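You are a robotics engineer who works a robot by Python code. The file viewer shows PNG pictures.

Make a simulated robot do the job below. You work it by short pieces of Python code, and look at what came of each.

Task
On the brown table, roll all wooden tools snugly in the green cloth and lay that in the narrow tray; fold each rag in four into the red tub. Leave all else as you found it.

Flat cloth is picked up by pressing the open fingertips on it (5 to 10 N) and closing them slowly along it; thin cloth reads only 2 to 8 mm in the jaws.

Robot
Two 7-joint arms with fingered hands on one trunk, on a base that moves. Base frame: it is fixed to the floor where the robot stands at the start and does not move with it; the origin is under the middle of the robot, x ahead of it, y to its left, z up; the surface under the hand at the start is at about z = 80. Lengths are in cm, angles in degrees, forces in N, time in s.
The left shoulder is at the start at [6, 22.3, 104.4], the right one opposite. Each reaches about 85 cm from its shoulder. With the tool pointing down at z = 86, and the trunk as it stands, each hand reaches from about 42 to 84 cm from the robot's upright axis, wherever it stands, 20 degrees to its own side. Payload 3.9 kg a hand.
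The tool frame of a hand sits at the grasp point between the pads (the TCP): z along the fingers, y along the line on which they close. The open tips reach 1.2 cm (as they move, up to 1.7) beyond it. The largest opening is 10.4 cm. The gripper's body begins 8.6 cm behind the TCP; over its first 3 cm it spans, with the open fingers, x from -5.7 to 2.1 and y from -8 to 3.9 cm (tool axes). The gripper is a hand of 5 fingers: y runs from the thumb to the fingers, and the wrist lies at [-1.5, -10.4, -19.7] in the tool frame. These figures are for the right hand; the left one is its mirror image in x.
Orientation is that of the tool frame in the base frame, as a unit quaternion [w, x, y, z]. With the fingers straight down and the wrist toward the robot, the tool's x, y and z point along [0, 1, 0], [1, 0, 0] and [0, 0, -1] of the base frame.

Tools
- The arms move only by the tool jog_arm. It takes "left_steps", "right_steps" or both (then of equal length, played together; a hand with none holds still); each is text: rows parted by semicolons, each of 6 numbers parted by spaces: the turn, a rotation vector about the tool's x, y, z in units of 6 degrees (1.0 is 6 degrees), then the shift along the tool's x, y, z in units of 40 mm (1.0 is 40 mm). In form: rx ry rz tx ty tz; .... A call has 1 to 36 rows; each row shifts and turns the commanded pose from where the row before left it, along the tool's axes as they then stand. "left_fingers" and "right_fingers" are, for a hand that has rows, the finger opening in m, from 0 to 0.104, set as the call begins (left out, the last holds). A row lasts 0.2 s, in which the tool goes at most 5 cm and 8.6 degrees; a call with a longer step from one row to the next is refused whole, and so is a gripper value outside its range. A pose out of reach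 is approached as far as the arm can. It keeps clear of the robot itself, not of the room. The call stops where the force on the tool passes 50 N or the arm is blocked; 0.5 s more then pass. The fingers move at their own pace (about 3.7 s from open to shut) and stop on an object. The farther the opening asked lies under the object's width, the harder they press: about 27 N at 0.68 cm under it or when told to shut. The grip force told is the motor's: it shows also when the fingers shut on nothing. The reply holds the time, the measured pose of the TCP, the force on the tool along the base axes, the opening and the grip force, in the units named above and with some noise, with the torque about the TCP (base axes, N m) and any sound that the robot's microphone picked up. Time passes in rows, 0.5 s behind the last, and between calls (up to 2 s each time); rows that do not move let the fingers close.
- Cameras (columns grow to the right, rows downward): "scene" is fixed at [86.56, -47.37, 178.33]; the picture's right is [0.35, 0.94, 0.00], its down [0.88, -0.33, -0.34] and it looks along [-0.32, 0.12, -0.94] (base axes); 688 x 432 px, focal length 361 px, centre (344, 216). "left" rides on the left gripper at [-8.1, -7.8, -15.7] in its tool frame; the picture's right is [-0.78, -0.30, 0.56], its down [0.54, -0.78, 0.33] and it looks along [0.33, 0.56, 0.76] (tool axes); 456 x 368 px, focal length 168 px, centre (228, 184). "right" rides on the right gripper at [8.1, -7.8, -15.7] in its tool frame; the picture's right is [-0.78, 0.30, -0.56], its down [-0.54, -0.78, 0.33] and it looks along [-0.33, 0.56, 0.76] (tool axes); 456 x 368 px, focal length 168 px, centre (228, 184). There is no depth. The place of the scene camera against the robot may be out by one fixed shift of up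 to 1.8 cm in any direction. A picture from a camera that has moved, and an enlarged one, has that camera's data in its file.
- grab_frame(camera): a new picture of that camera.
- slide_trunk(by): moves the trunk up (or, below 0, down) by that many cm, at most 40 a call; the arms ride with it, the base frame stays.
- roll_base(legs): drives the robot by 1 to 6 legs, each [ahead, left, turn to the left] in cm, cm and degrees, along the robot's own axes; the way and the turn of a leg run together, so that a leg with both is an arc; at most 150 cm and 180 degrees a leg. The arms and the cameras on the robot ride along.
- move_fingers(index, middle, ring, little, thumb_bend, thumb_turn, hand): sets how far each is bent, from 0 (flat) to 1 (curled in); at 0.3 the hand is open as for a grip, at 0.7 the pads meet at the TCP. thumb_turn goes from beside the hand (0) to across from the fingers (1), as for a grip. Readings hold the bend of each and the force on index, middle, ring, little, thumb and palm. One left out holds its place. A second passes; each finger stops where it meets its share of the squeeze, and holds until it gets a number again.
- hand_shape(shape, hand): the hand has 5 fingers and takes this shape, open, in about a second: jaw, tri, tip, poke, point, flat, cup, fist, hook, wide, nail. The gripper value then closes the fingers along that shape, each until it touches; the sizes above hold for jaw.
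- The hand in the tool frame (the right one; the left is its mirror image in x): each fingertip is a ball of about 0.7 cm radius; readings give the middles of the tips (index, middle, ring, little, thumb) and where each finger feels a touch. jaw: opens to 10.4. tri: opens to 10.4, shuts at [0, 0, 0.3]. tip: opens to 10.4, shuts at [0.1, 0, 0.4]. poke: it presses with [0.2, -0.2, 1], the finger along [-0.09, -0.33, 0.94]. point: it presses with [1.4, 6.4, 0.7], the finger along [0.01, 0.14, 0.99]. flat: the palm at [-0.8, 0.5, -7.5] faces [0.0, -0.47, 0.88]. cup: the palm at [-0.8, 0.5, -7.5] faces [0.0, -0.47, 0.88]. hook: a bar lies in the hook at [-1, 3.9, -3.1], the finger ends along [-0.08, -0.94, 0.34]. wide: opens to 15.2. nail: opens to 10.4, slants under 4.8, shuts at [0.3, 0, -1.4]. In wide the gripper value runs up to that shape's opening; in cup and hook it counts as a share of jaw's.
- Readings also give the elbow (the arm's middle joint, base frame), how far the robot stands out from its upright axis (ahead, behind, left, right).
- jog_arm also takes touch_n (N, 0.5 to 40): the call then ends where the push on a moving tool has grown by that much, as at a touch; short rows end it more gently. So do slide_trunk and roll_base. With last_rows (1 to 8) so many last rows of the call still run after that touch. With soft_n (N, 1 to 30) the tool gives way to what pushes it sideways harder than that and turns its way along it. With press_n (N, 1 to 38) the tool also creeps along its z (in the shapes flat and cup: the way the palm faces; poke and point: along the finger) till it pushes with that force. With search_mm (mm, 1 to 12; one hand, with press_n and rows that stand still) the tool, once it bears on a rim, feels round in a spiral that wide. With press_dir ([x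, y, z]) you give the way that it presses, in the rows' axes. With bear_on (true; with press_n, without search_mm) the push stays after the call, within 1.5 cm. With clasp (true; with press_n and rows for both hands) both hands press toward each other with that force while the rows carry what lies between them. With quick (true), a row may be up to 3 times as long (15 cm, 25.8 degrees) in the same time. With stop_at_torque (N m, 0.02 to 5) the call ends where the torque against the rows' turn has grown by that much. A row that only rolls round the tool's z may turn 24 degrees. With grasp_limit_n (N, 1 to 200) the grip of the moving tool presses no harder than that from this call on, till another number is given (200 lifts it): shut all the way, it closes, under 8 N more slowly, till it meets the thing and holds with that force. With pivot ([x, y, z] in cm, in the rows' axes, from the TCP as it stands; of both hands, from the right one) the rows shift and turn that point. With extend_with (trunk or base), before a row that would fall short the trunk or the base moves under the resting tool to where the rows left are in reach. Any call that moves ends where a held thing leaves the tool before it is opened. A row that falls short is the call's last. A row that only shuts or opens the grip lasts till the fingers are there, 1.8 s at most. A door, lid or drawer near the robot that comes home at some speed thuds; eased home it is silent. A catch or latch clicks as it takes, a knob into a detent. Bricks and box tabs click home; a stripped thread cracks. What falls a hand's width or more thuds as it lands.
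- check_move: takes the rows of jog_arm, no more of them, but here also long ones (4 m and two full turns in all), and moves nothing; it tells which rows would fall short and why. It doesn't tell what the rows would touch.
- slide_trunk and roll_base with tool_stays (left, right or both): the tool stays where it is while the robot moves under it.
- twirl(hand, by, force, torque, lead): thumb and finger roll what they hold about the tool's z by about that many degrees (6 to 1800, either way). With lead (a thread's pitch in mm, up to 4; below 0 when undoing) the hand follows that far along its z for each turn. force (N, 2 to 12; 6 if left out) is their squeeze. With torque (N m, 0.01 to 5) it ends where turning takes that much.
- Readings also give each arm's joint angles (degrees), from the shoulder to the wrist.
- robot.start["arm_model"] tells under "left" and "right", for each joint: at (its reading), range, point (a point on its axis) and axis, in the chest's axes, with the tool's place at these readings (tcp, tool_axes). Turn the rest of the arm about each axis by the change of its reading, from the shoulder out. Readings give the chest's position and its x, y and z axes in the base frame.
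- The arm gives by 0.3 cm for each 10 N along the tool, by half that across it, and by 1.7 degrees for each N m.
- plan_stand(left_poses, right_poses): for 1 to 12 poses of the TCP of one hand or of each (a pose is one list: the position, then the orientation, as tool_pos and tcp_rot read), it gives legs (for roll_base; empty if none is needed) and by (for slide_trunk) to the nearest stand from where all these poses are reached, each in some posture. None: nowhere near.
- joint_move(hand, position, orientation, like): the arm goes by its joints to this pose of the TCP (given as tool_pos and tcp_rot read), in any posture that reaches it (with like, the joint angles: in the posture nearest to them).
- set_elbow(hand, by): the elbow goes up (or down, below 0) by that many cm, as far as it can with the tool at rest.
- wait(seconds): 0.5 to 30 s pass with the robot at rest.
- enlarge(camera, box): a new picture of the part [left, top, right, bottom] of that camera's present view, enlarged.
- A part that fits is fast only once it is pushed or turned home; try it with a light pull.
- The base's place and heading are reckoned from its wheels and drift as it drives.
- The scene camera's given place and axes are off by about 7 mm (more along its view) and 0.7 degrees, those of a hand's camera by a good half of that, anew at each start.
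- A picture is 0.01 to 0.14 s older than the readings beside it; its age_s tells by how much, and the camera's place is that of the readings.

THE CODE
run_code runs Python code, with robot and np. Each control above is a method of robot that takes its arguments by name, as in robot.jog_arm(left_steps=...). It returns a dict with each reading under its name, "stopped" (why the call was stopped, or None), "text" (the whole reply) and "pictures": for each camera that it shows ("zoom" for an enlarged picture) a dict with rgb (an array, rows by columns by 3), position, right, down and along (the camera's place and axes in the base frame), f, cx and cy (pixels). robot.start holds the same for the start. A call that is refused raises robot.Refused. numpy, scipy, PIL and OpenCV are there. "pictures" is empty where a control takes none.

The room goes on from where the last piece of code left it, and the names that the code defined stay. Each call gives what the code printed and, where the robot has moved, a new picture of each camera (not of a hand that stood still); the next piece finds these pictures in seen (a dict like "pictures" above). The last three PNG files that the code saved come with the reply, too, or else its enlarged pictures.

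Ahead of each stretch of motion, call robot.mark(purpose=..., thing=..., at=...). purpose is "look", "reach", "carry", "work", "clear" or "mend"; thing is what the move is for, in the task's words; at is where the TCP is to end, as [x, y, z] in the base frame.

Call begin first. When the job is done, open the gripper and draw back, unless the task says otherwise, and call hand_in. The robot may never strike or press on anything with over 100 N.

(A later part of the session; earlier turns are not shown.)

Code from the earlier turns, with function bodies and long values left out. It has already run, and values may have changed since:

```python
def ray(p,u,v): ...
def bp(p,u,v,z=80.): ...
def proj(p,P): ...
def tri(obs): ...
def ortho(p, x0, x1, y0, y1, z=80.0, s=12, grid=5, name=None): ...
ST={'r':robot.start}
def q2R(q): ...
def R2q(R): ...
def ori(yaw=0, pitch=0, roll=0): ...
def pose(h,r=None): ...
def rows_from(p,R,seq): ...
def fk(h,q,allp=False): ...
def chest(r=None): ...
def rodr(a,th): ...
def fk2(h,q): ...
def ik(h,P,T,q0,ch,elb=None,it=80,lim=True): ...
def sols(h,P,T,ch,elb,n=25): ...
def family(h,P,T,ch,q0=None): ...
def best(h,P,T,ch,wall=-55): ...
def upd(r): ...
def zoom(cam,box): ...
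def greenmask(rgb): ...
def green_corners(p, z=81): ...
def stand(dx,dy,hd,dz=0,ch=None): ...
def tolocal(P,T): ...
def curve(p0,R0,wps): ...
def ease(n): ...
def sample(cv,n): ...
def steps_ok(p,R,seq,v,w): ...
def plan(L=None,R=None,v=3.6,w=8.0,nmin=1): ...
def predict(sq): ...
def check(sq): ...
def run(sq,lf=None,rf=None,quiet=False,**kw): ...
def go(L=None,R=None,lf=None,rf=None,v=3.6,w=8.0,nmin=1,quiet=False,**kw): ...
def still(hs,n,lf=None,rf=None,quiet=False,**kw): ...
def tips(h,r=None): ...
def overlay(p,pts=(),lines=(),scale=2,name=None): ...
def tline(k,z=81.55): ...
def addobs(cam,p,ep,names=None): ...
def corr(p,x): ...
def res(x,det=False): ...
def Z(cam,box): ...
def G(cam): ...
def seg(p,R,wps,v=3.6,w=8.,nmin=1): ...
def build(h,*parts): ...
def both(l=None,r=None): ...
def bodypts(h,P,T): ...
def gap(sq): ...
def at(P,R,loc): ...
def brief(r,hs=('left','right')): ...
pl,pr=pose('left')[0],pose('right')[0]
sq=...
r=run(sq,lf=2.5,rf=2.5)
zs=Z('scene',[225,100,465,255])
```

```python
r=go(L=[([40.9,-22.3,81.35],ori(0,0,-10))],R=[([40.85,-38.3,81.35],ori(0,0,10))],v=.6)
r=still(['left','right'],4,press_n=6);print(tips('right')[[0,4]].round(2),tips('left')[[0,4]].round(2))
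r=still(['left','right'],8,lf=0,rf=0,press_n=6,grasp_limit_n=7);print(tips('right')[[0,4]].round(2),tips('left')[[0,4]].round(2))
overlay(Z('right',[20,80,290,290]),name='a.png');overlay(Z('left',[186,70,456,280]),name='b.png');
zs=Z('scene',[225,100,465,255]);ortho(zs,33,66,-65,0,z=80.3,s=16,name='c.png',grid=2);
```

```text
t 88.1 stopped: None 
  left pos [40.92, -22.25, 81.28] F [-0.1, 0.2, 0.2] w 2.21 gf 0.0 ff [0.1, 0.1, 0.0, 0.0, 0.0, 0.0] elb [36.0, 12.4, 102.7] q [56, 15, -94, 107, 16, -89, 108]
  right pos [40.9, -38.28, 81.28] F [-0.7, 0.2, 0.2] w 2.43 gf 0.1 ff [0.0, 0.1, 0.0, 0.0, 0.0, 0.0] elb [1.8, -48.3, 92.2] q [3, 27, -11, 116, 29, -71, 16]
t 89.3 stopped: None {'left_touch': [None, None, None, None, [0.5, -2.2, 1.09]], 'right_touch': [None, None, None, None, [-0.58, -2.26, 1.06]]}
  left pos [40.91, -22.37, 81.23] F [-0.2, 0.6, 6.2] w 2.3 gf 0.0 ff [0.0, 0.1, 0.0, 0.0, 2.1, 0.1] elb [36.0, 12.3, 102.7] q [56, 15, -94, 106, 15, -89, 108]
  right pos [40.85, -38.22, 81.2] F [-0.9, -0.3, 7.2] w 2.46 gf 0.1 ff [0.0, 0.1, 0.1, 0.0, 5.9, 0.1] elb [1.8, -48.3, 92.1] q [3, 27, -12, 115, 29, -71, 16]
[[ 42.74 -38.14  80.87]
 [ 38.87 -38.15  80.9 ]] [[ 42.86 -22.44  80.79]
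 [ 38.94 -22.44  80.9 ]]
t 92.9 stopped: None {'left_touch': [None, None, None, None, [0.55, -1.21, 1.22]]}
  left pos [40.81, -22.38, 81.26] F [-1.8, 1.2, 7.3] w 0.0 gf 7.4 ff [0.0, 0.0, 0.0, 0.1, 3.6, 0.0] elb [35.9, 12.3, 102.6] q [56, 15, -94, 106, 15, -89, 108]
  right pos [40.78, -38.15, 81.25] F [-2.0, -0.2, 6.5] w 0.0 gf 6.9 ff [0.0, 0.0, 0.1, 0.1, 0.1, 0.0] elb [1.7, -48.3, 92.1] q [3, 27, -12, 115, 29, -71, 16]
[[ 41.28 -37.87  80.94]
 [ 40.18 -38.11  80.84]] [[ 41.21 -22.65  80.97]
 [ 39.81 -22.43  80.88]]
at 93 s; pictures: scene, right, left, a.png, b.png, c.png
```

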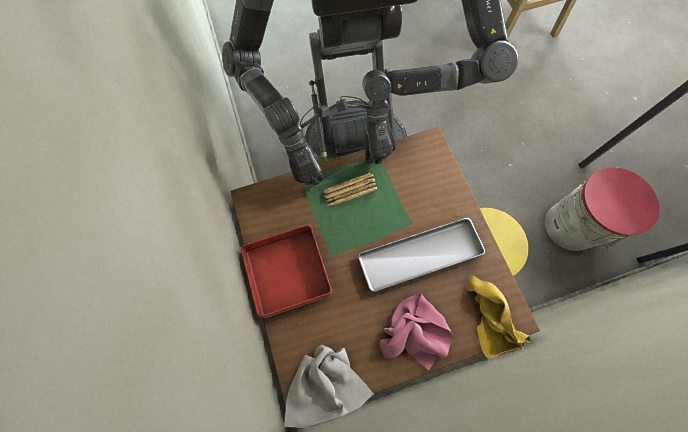

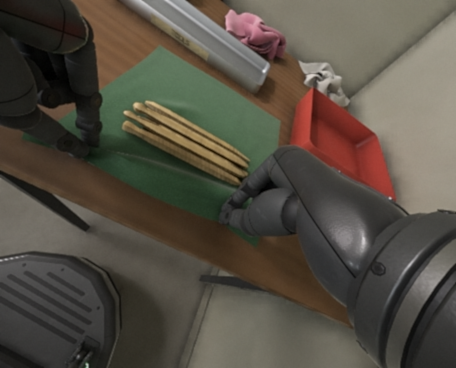

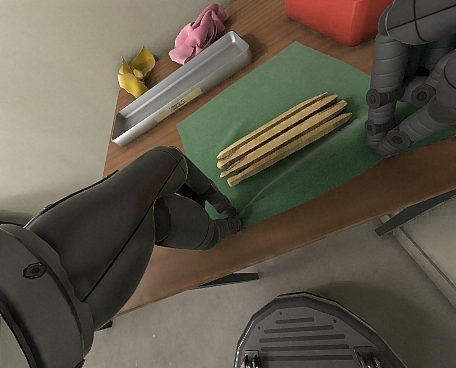

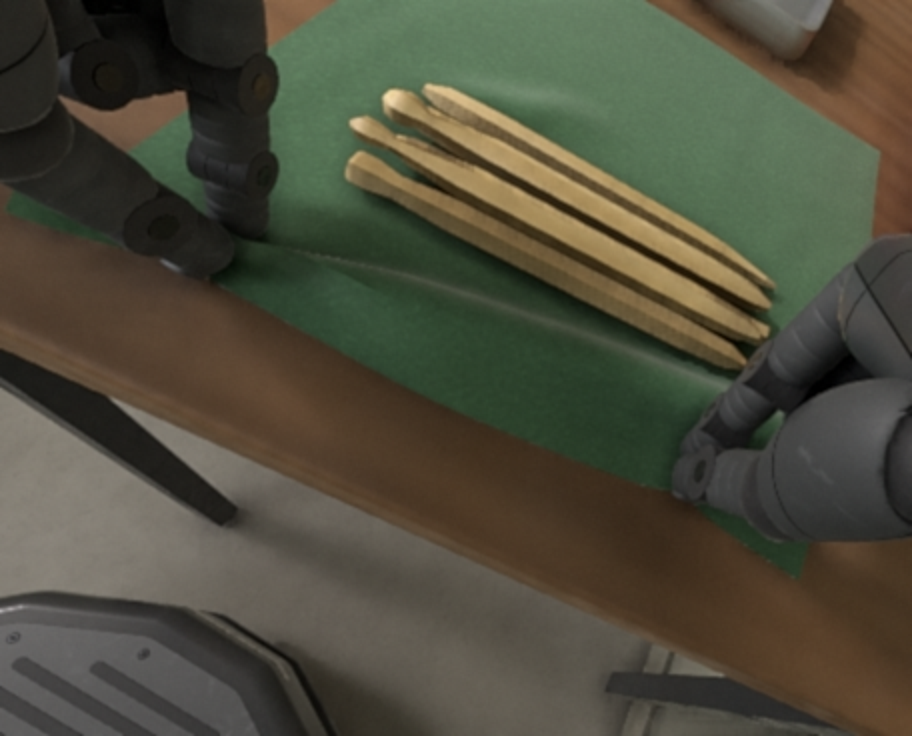

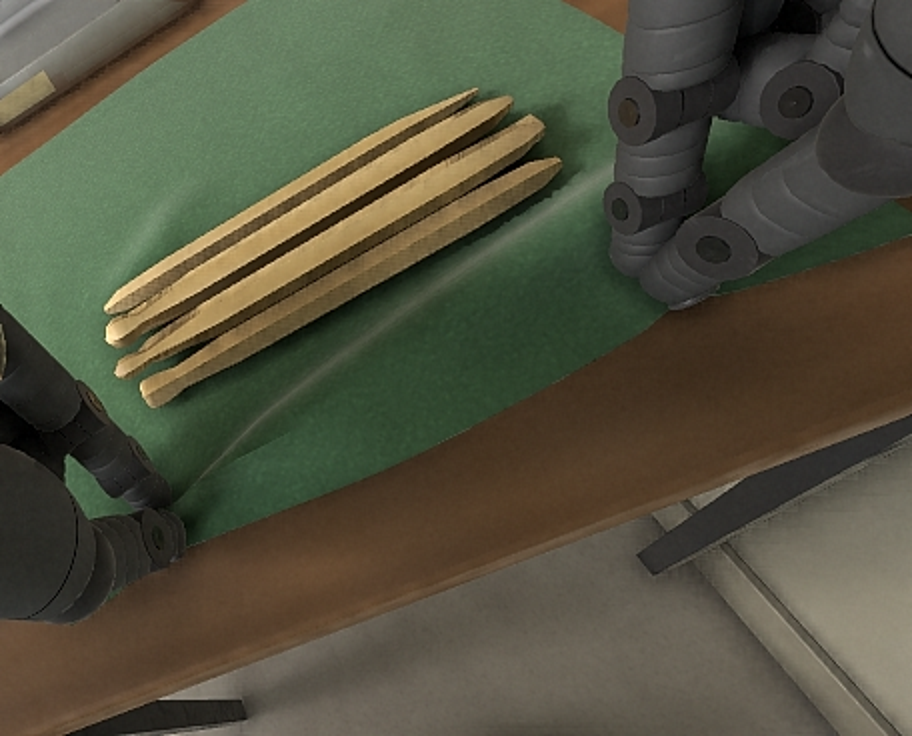

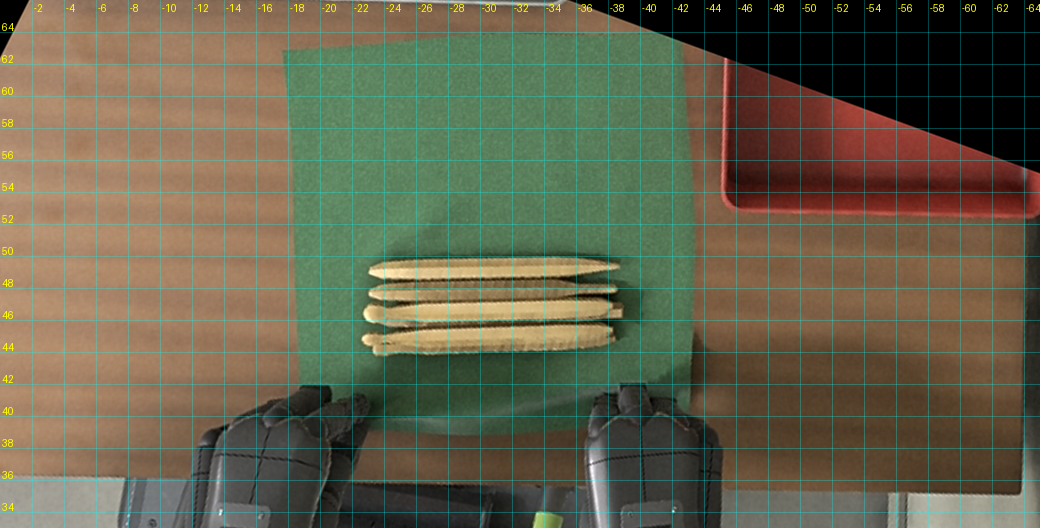

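```python
robot.mark(purpose='mend',thing='green cloth',at=[41.6,-38.6,81.2])
r=go(L=[([41.0,-22.4,82.6],ori(0,0,-10))],R=[([41.5,-38.6,82.8],ori(0,-4,10))],rf=2.7,nmin=6);print(tips('right')[[0,4]].round(2),tips('left')[[0,4]].round(2))
overlay(Z('right',[20,80,290,290]),name='a.png');overlay(Z('left',[186,70,456,280]),name='b.png');
```

```text
t 94.4 stopped: None 
  left pos [41.08, -22.4, 82.29] F [-0.1, 0.6, 0.1] w 0.0 gf 3.6 ff [0.1, 0.0, 0.0, 0.0, 0.0, 0.0] elb [36.2, 12.2, 103.0] q [56, 15, -93, 107, 17, -90, 107]
  right pos [41.59, -38.7, 82.44] F [-0.7, -0.1, -0.5] w 2.65 gf 0.0 ff [0.0, 0.1, 0.0, 0.0, 0.0, 0.0] elb [4.5, -49.1, 92.7] q [8, 28, -13, 114, 32, -78, 16]
[[ 43.72 -38.56  81.88]
 [ 39.5  -38.71  82.3 ]] [[ 41.48 -22.67  82.  ]
 [ 40.14 -22.44  81.89]]
at 94 s; pictures: scene, right, left, a.png, b.png
```

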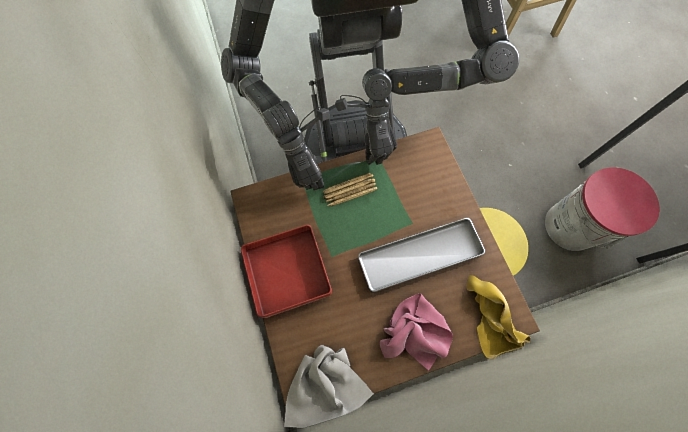

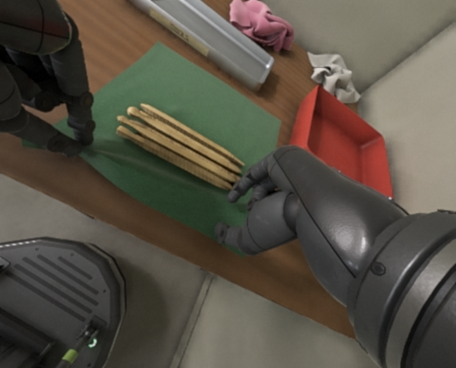

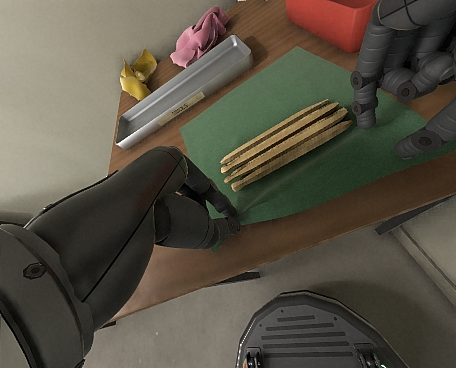

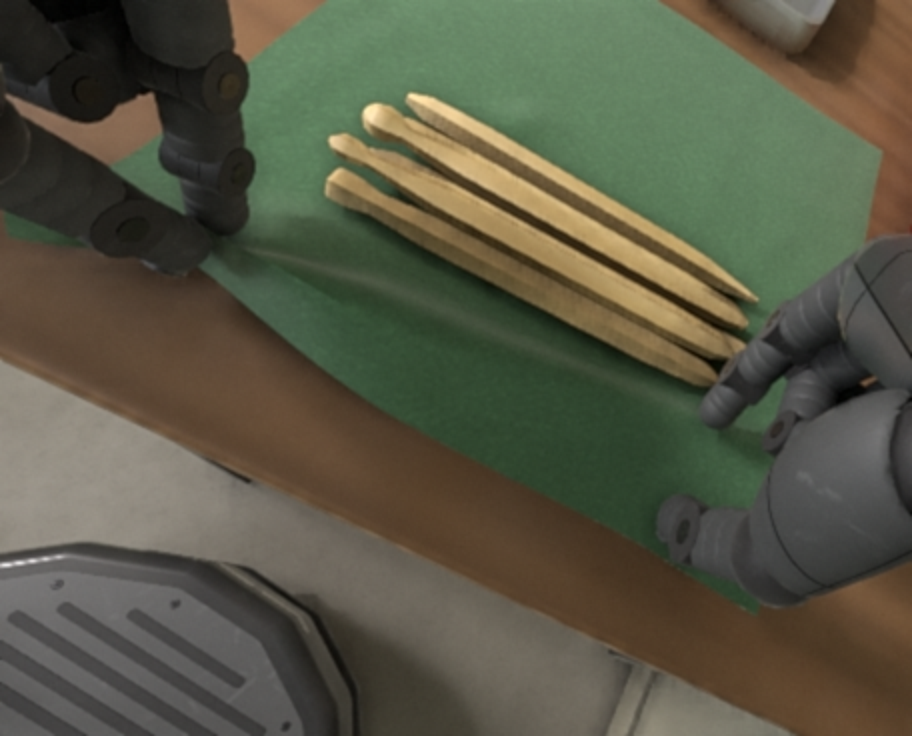

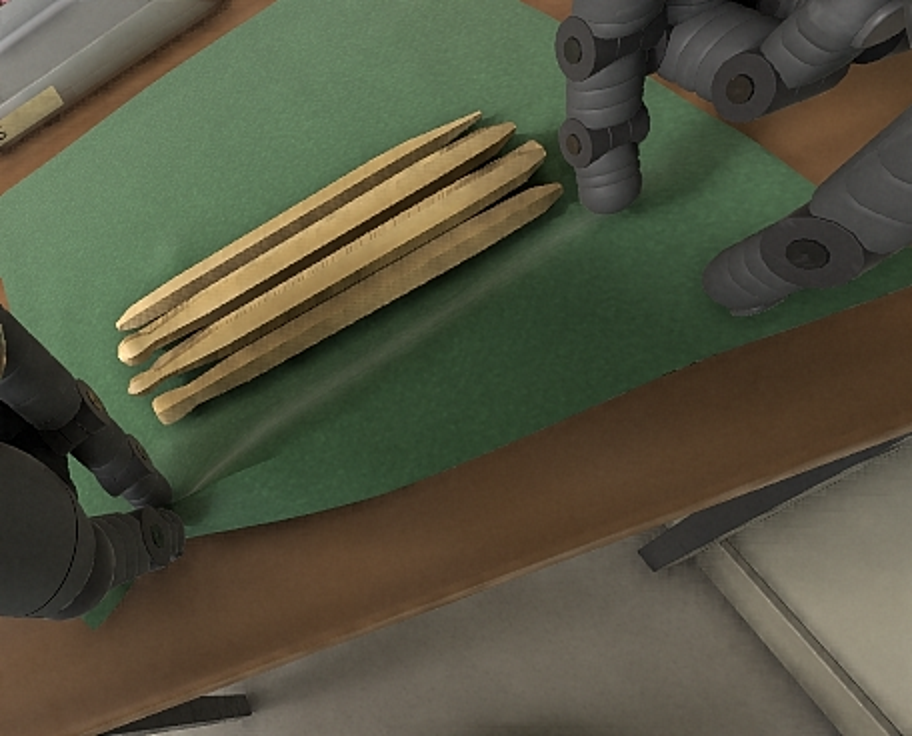

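```python
r=go(R=[([41.45,-38.7,81.3],ori(0,-2.5,10))],v=.6)
r=still(['right'],4,press_n=7);print(tips('right')[[0,4]].round(2))
r=still(['right'],8,rf=0,press_n=7,grasp_limit_n=7.5);print(tips('right')[[0,4]].round(2))
overlay(Z('right',[20,80,290,290]),name='a.png');overlay(Z('left',[286,70,456,210]),name='b.png');
```

```text
t 95.1 stopped: None 
  right pos [41.42, -38.66, 81.34] F [-0.6, -0.2, -0.1] w 2.65 gf 0.1 ff [0.0, 0.0, 0.0, 0.0, 0.0, 0.0] elb [3.2, -48.7, 92.4] q [6, 28, -12, 113, 31, -74, 16]
t 96.4 stopped: None {'right_touch': [[-0.49, 2.11, 1.11], None, None, None, None]}
  right pos [41.53, -38.65, 81.2] F [0.0, -1.0, 7.3] w 2.81 gf 0.1 ff [1.3, 0.0, 0.0, 0.1, 0.0, 0.1] elb [3.1, -48.6, 92.4] q [6, 27, -12, 113, 30, -73, 15]
[[ 43.51 -38.57  80.82]
 [ 39.45 -38.64  80.97]]
t 99.4 stopped: None 
  right pos [41.5, -38.49, 81.2] F [-1.3, 0.7, 6.7] w 0.0 gf 7.7 ff [0.0, 0.0, 0.1, 0.1, 0.0, 0.0] elb [3.2, -48.6, 92.4] q [6, 27, -12, 113, 31, -74, 16]
[[ 41.95 -38.3   80.79]
 [ 41.07 -38.54  80.85]]
at 99 s; pictures: scene, right, a.png, b.png
```

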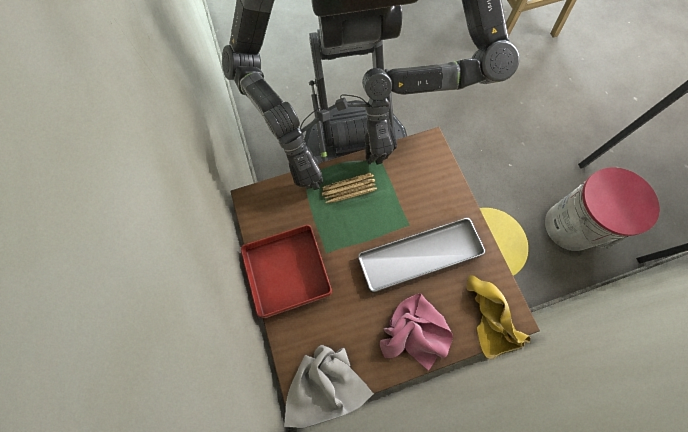

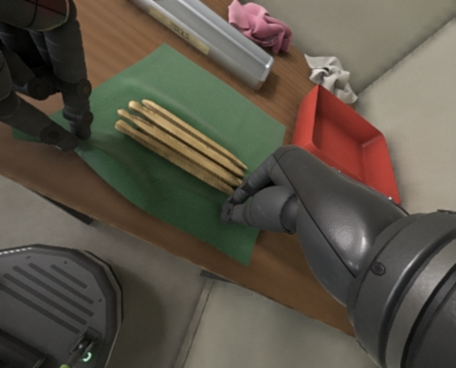

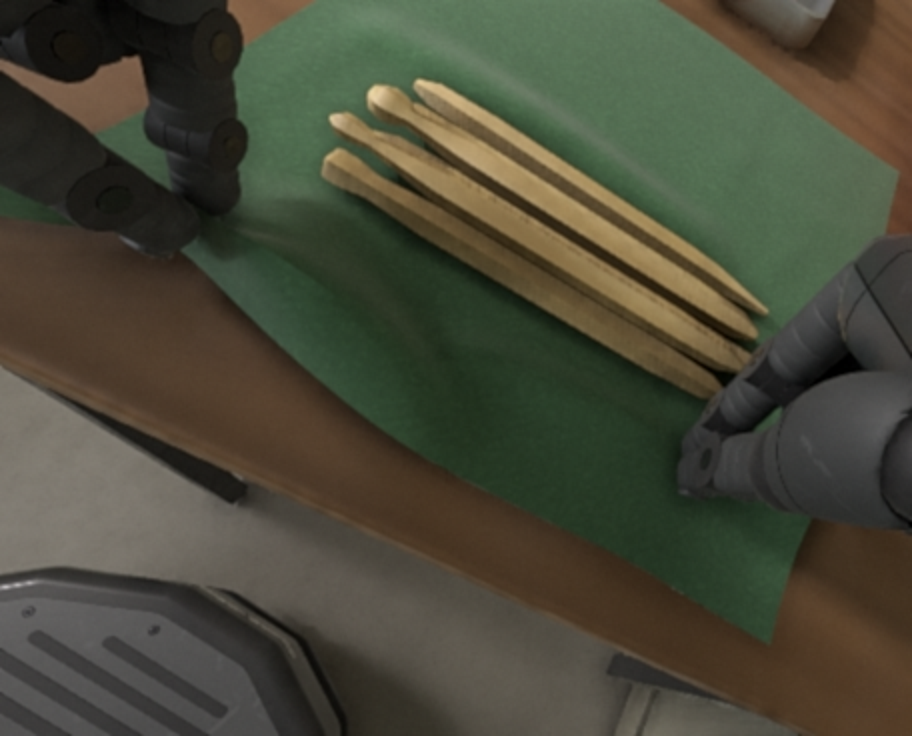

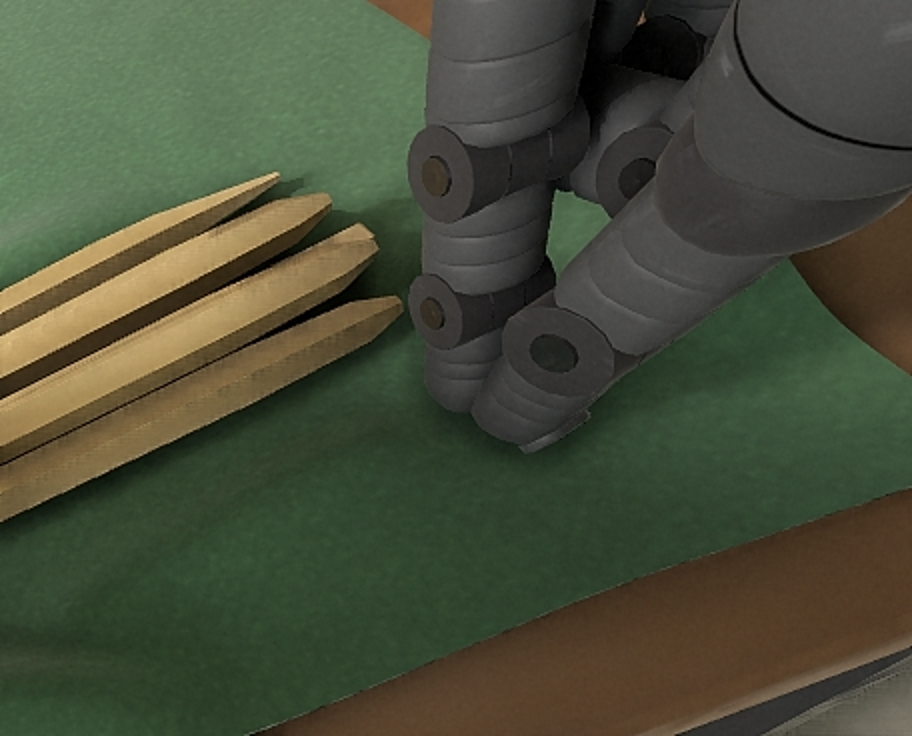

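```python
ortho(G('right'),31,55,-46,-16,z=80.2,s=24,name='a.png',grid=2);ortho(G('left'),31,55,-46,-16,z=80.2,s=24,name='b.png',grid=2)
zs=Z('scene',[225,100,465,255]);ortho(zs,33,66,-65,0,z=80.2,s=16,name='c.png',grid=2);
```

```text
at 99 s; pictures: a.png, b.png, c.png
```

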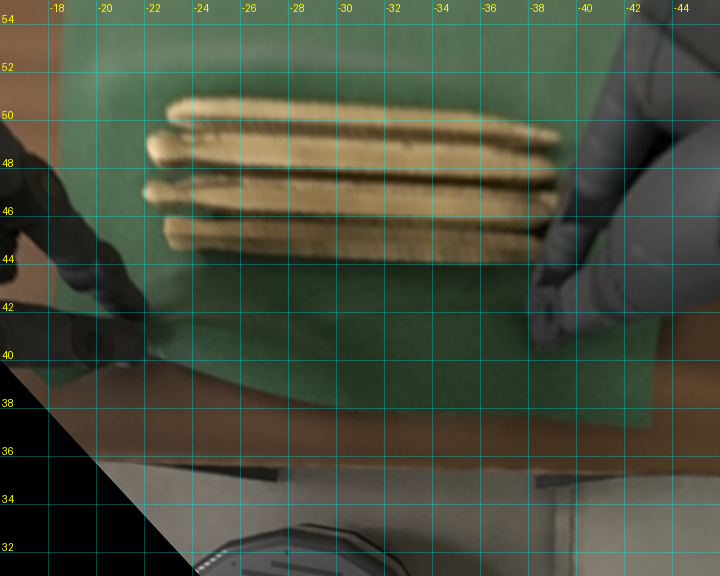

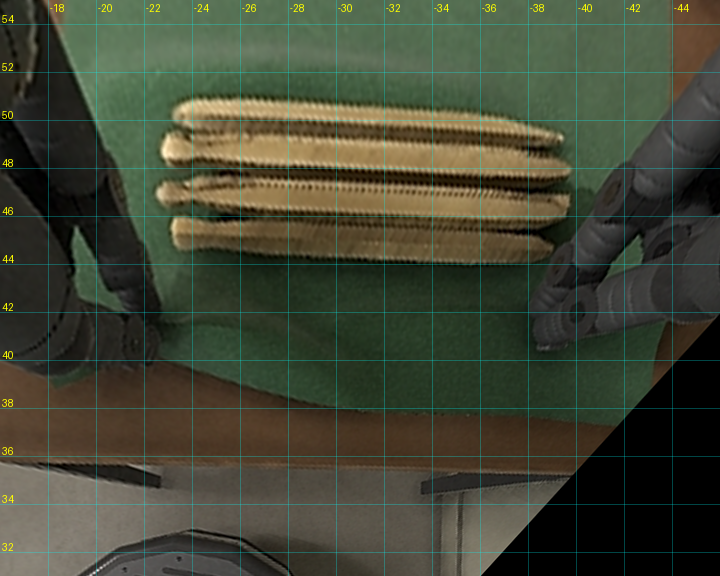

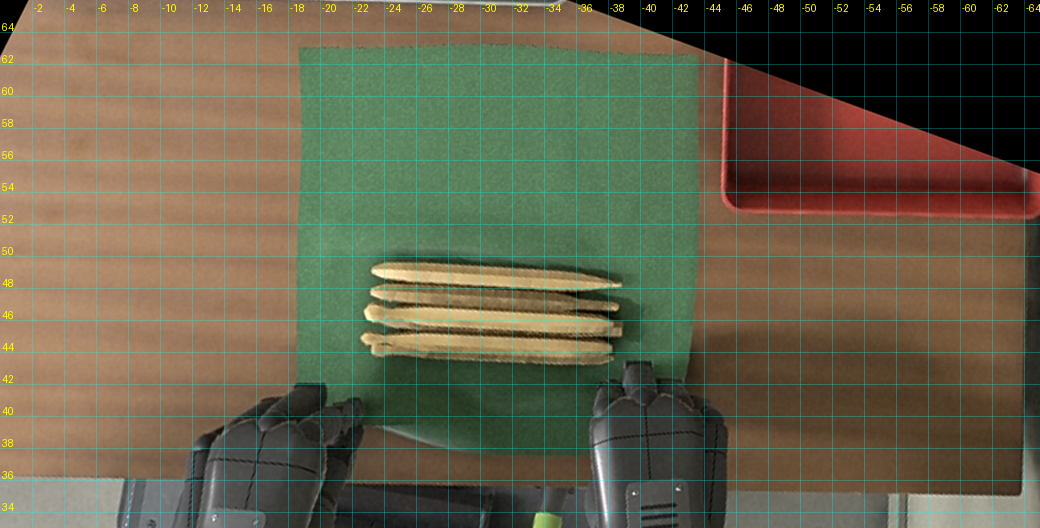

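```python
robot.mark(purpose='mend',thing='green cloth',at=[34.9,-37,81])
pl,Rl=pose('left');pr,Rr=pose('right')
r=go(L=[(pl+[-4.3,1.3,0],None)],R=[(pr+[-4.3,1.3,-0.08],None)],v=.7,grasp_limit_n=15)
Rs=ori(0,24,10);TH=[-.04,-2.15,.3]
sq=both(None,build('right',([(pose('right')[0]+[-.5,0,1.3],None),(at([32.6,-37.2,81.6],ori(0,12,10),TH),ori(0,12,10)),(at([31.8,-37.2,79.8],ori(0,22,10),TH),ori(0,22,10))],dict(v=1.2,nmin=8))))
print(gap(sq));predict(sq)
r=run(sq,rf=2.8);print(tips('right')[[0,4]].round(2))
overlay(Z('right',[20,80,290,290]),name='a.png');overlay(Z('left',[256,50,456,230]),name='b.png');
```

```text
t 102.3 stopped: None 
  left pos [36.84, -21.11, 82.25] F [0.1, 0.4, -0.1] w 0.0 gf 7.0 ff [0.1, 0.1, 0.0, 0.0, 0.0, 0.1] elb [35.3, 12.7, 101.9] q [54, 15, -95, 114, 14, -96, 111]
  right pos [37.31, -37.29, 81.19] F [1.9, -0.2, 8.4] w 0.0 gf 15.6 ff [0.0, 0.0, 0.0, 0.0, 0.0, 0.0] elb [-0.9, -48.6, 92.5] q [-2, 29, -11, 121, 29, -73, 18]
(np.float64(1.2), 1)
right n 8 err 0.0 margin 15.0 elb ymin -48.8 end [-28.  25.  -3. 127.  18. -35.  14.] [-14. -44.  94.]
t 104.9 stopped: None 
  right pos [33.51, -37.35, 80.47] F [-0.5, 0.3, 0.1] w 2.65 gf 0.0 ff [0.1, 0.0, 0.1, 0.0, 0.0, 0.1] elb [-13.4, -44.6, 94.4] q [-28, 25, -4, 127, 17, -35, 14]
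[[ 35.63 -37.44  80.81]
 [ 31.49 -37.11  79.45]]
at 105 s; pictures: scene, right, left, a.png, b.png
```

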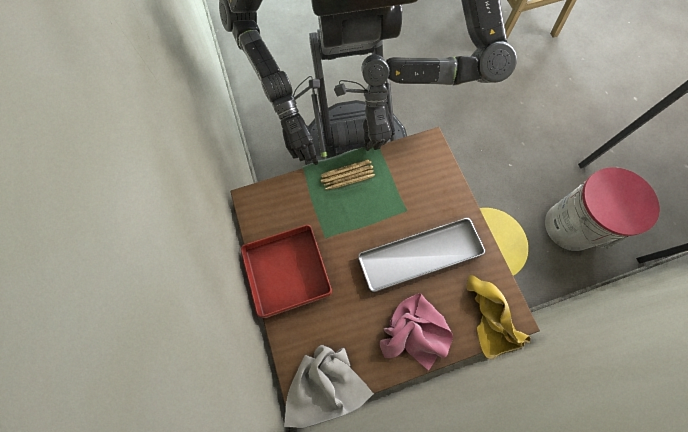

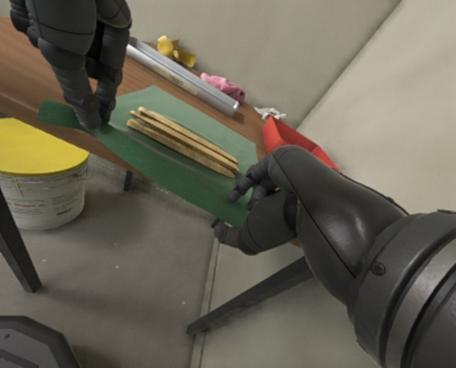

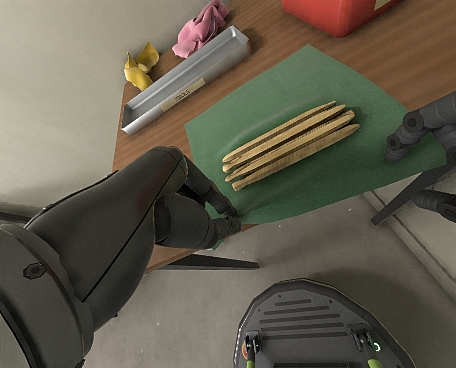

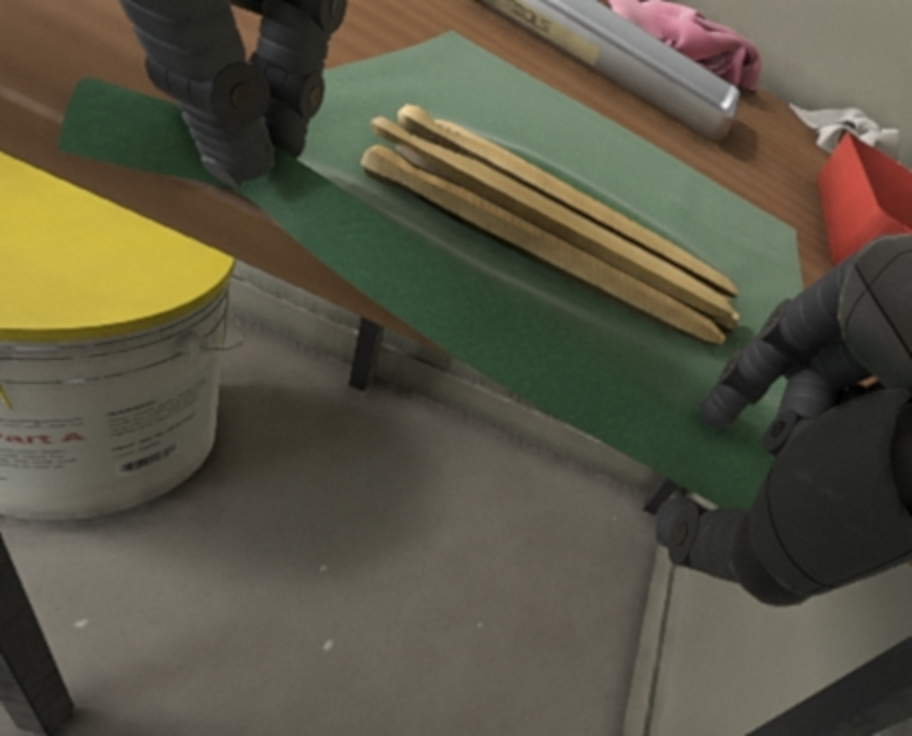

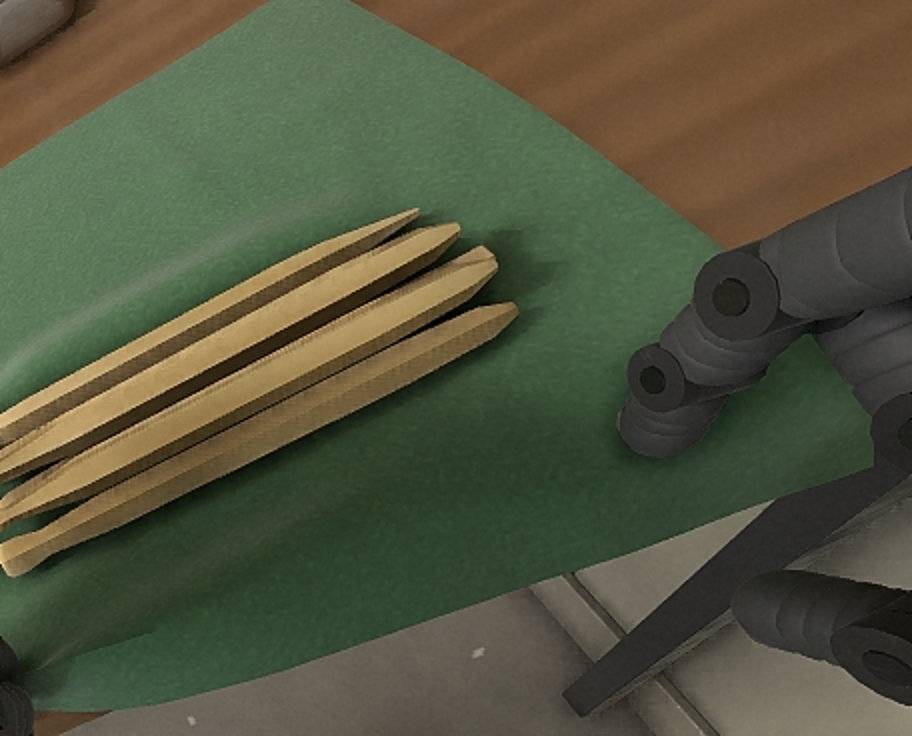

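```python
TH=ST['r']['right_fingertips'][4];print(TH)
Rs=ori(0,35,10)
sq=both(None,build('right',([(at([32.0,-37.2,78.75],Rs,TH),Rs),(at([34.1,-37.2,78.9],Rs,TH),Rs),(at([34.35,-37.2,80.2],Rs,TH),Rs),(at([35.0,-37.2,81.0],ori(0,30,10),TH),ori(0,30,10))],dict(v=.9,w=4))))
print(gap(sq));predict(sq);print(check(sq))
r=run(sq);print(tips('right')[[0,4]].round(2))
overlay(Z('right',[120,120,290,290]),name='a.png');overlay(Z('left',[256,50,456,230]),name='b.png');
```

```text
[0.05, -2.26, 0.24]
(np.float64(5.8), 20)
right n 21 err 0.0 margin 18.0 elb ymin -44.6 end [-25.  22.  -4. 124.  16. -27.  13.] [-12. -43.  93.]
every row is in reach
t 109.7 stopped: None 
  right pos [36.84, -37.42, 82.32] F [-0.6, 0.1, 0.0] w 2.65 gf 0.1 ff [0.0, 0.0, 0.1, 0.0, 0.0, 0.0] elb [-12.3, -42.9, 93.2] q [-25, 21, -4, 124, 15, -27, 13]
[[ 38.88 -37.57  82.98]
 [ 35.01 -37.14  81.  ]]
at 110 s; pictures: scene, right, a.png, b.png
```

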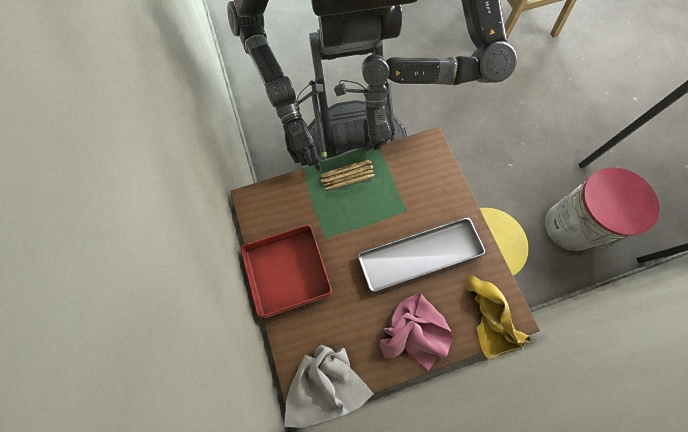

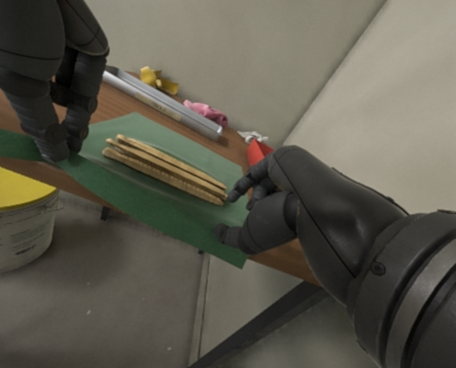

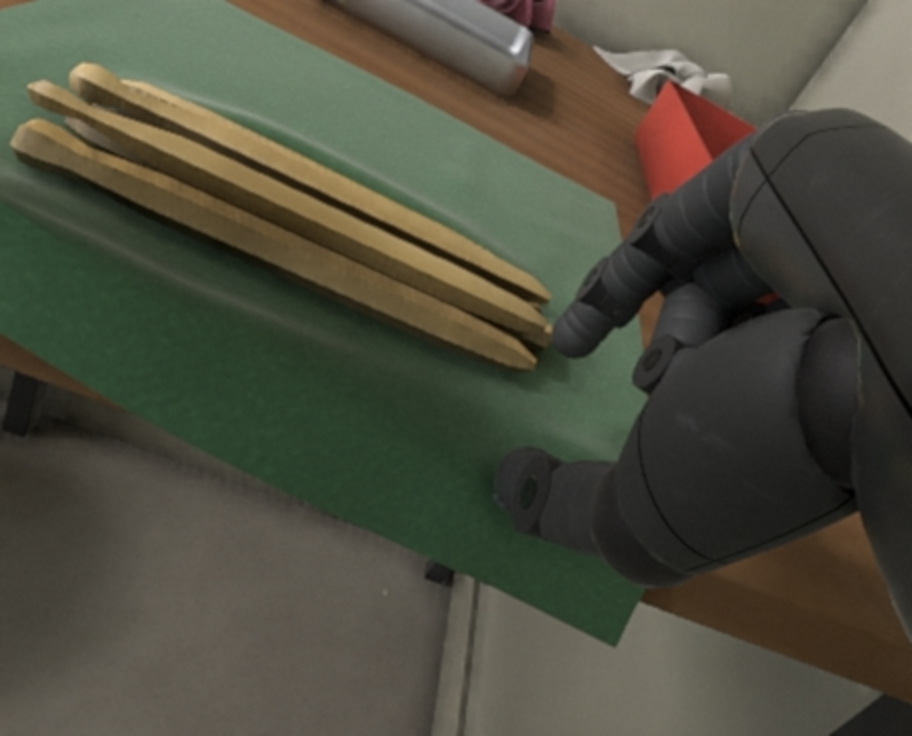

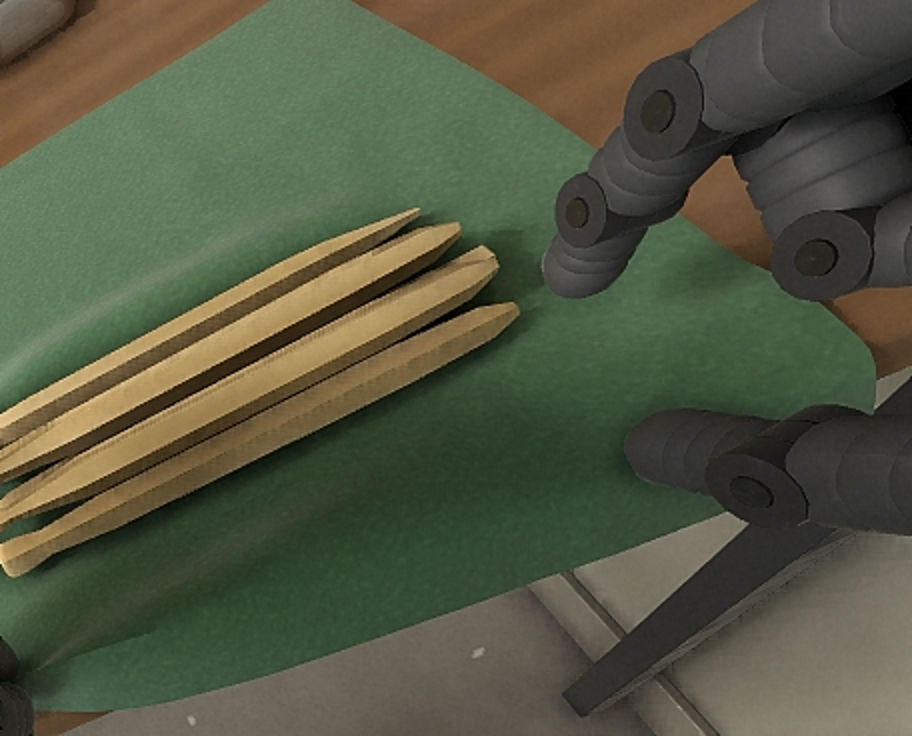

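```python
za=Z('right',[120,120,290,290]);zb=Z('left',[256,50,456,230])
def ray_plane(p,uv,p2,a,b):
    o2,d1=ray(p2,*a);_,d2=ray(p2,*b);n=np.cross(d1,d2);o,d=ray(p,*uv);return o+d*((o2-o)@n)/(d@n)
for uv in [(560,575),(730,515),(400,635)]: print(ray_plane(zb,np.array(uv)/2,za,np.array([300,500])/2,np.array([618,645])/2).round(2))
for uv in [(618,645),(430,558)]: print(ray_plane(za,np.array(uv)/2,zb,np.array([560,575])/2,np.array([730,515])/2).round(2))
zs=Z('scene',[285,130,405,205]);overlay(zs,name='c.png');
```

```text
[ 34.16 -34.94  78.32]
[ 33.9  -38.73  78.08]
[ 34.31 -30.96  78.71]
[ 33.7  -41.72  77.89]
[ 34.07 -36.01  78.31]
at 110 s; pictures: c.png
```

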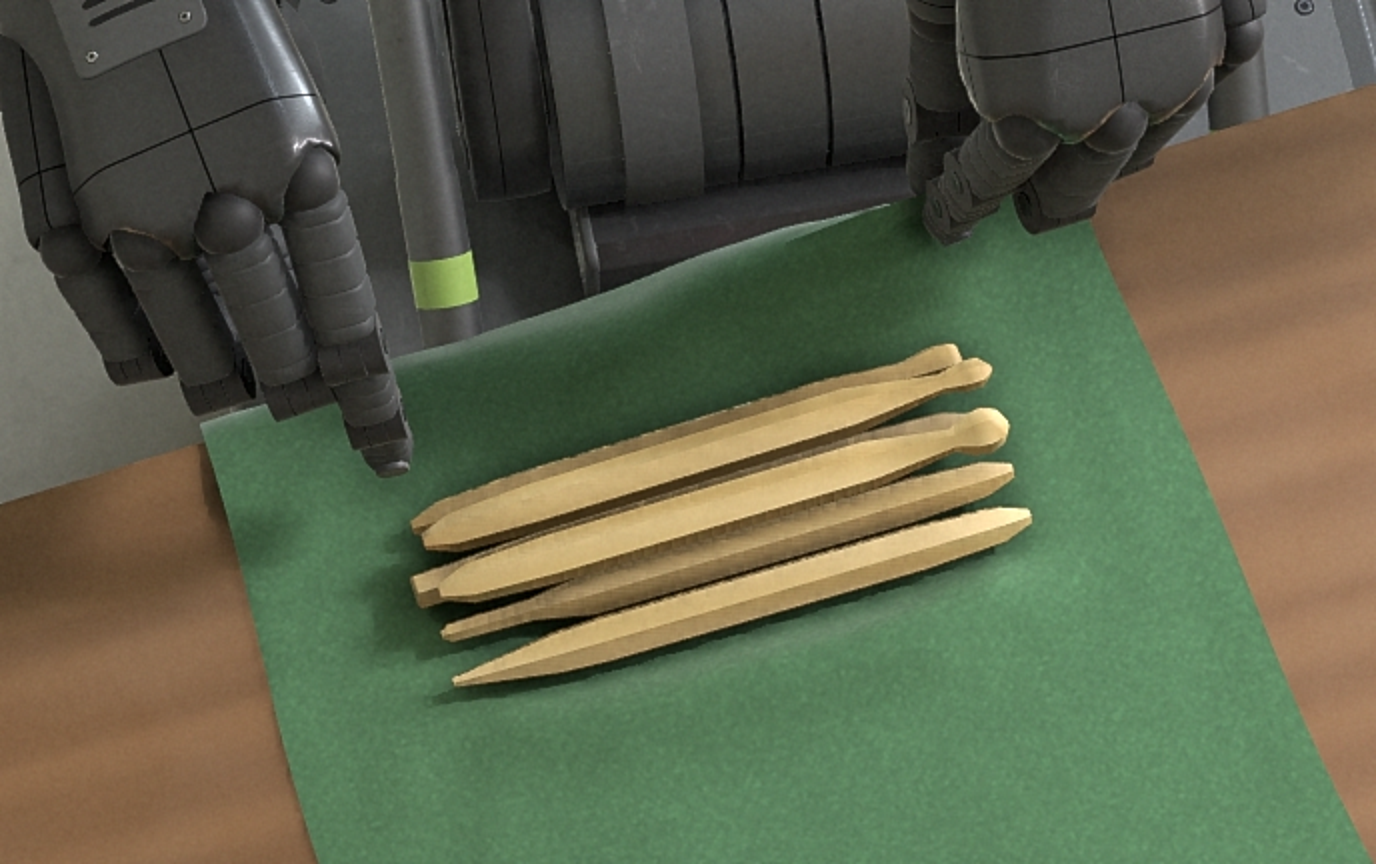

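```python
zc=Z('right',[215,215,315,295]);L=[]
for y0,y1 in [(-38,-64)]:
    for x,z in [(35.45,80),(35.45,78),(35.45,77)]: L.append(([x+(y0+38)*.02,y0,z],[x+(y1+38)*.02,y1,z]))
overlay(zc,[],L,name='a.png')
zd=Z('right',[0,90,200,250]);L=[([x+.8,2,z],[x,-38,z]) for x,z in [(35.45,80),(35.45,78),(35.45,77)]];overlay(zd,[],L,name='b.png');
```

```text
at 110 s; pictures: a.png, b.png
```

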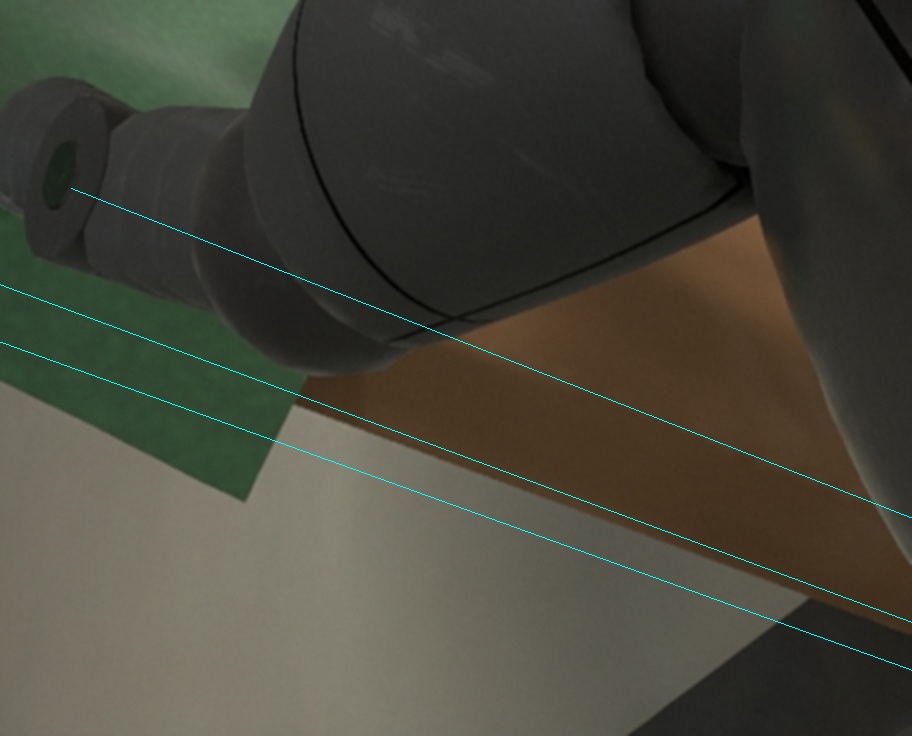

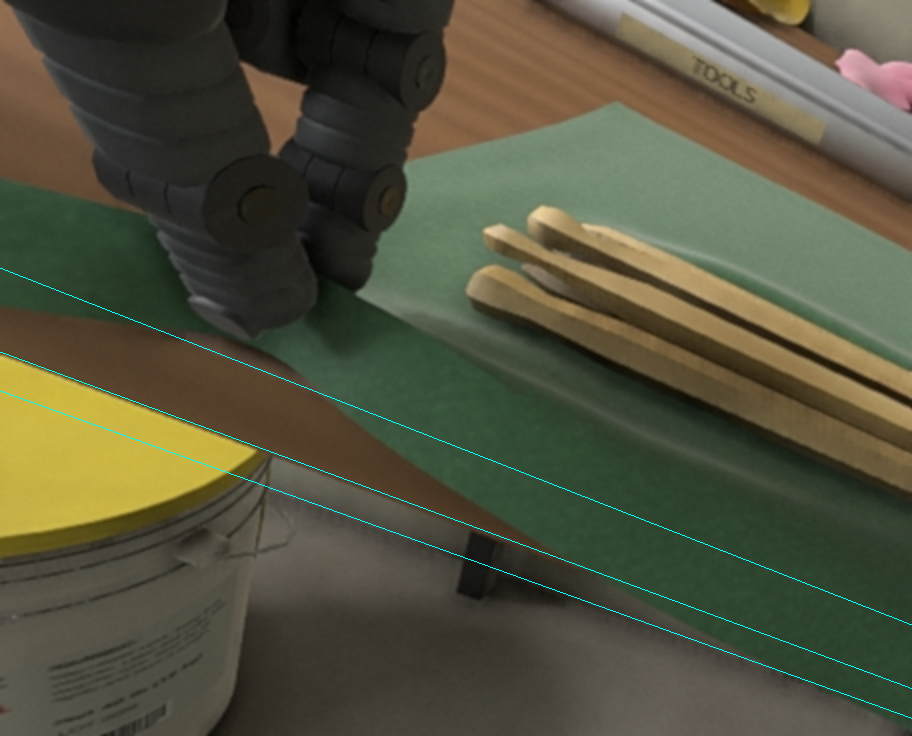

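```python
TH=[0.05,-2.65,0.24]
Rs=ori(0,56,8)
sq=both(None,build('right',([(at([32.3,-37.2,80.6],ori(0,42,9),TH),ori(0,42,9)),(at([32.2,-37.2,77.2],Rs,TH),Rs)],dict(v=1.5,w=5)),
   ([(at([34.55,-37.2,77.05],Rs,TH),Rs),(at([34.5,-37.2,78.0],Rs,TH),Rs),(at([34.5,-37.2,80.1],ori(0,52,8),TH),ori(0,52,8)),(at([35.1,-37.2,81.1],ori(0,48,8),TH),ori(0,48,8))],dict(v=.8,w=4))))
print(gap(sq));predict(sq);c_=check(sq);print(c_)
assert 'every row' in c_
r=run(sq,rf=3.6);print(tips('right')[[0,4]].round(2))
overlay(Z('right',[120,120,290,290]),name='a.png');overlay(Z('left',[256,50,456,230]),name='b.png');
```

```text
(np.float64(6.7), 0)
right n 20 err 0.0 margin 20.0 elb ymin -42.7 end [-30.  16.  -4. 117.  11.   1.   9.] [-15. -40.  94.]
every row is in reach
t 114.1 stopped: None 
  right pos [36.71, -37.54, 83.12] F [-0.6, -0.1, 0.0] w 3.32 gf 0.1 ff [0.1, 0.0, 0.0, 0.0, 0.0, 0.0] elb [-14.7, -39.8, 93.6] q [-30, 16, -4, 117, 11, 0, 9]
[[ 38.68 -37.74  84.67]
 [ 35.21 -37.23  80.95]]
at 114 s; pictures: scene, right, a.png, b.png
```

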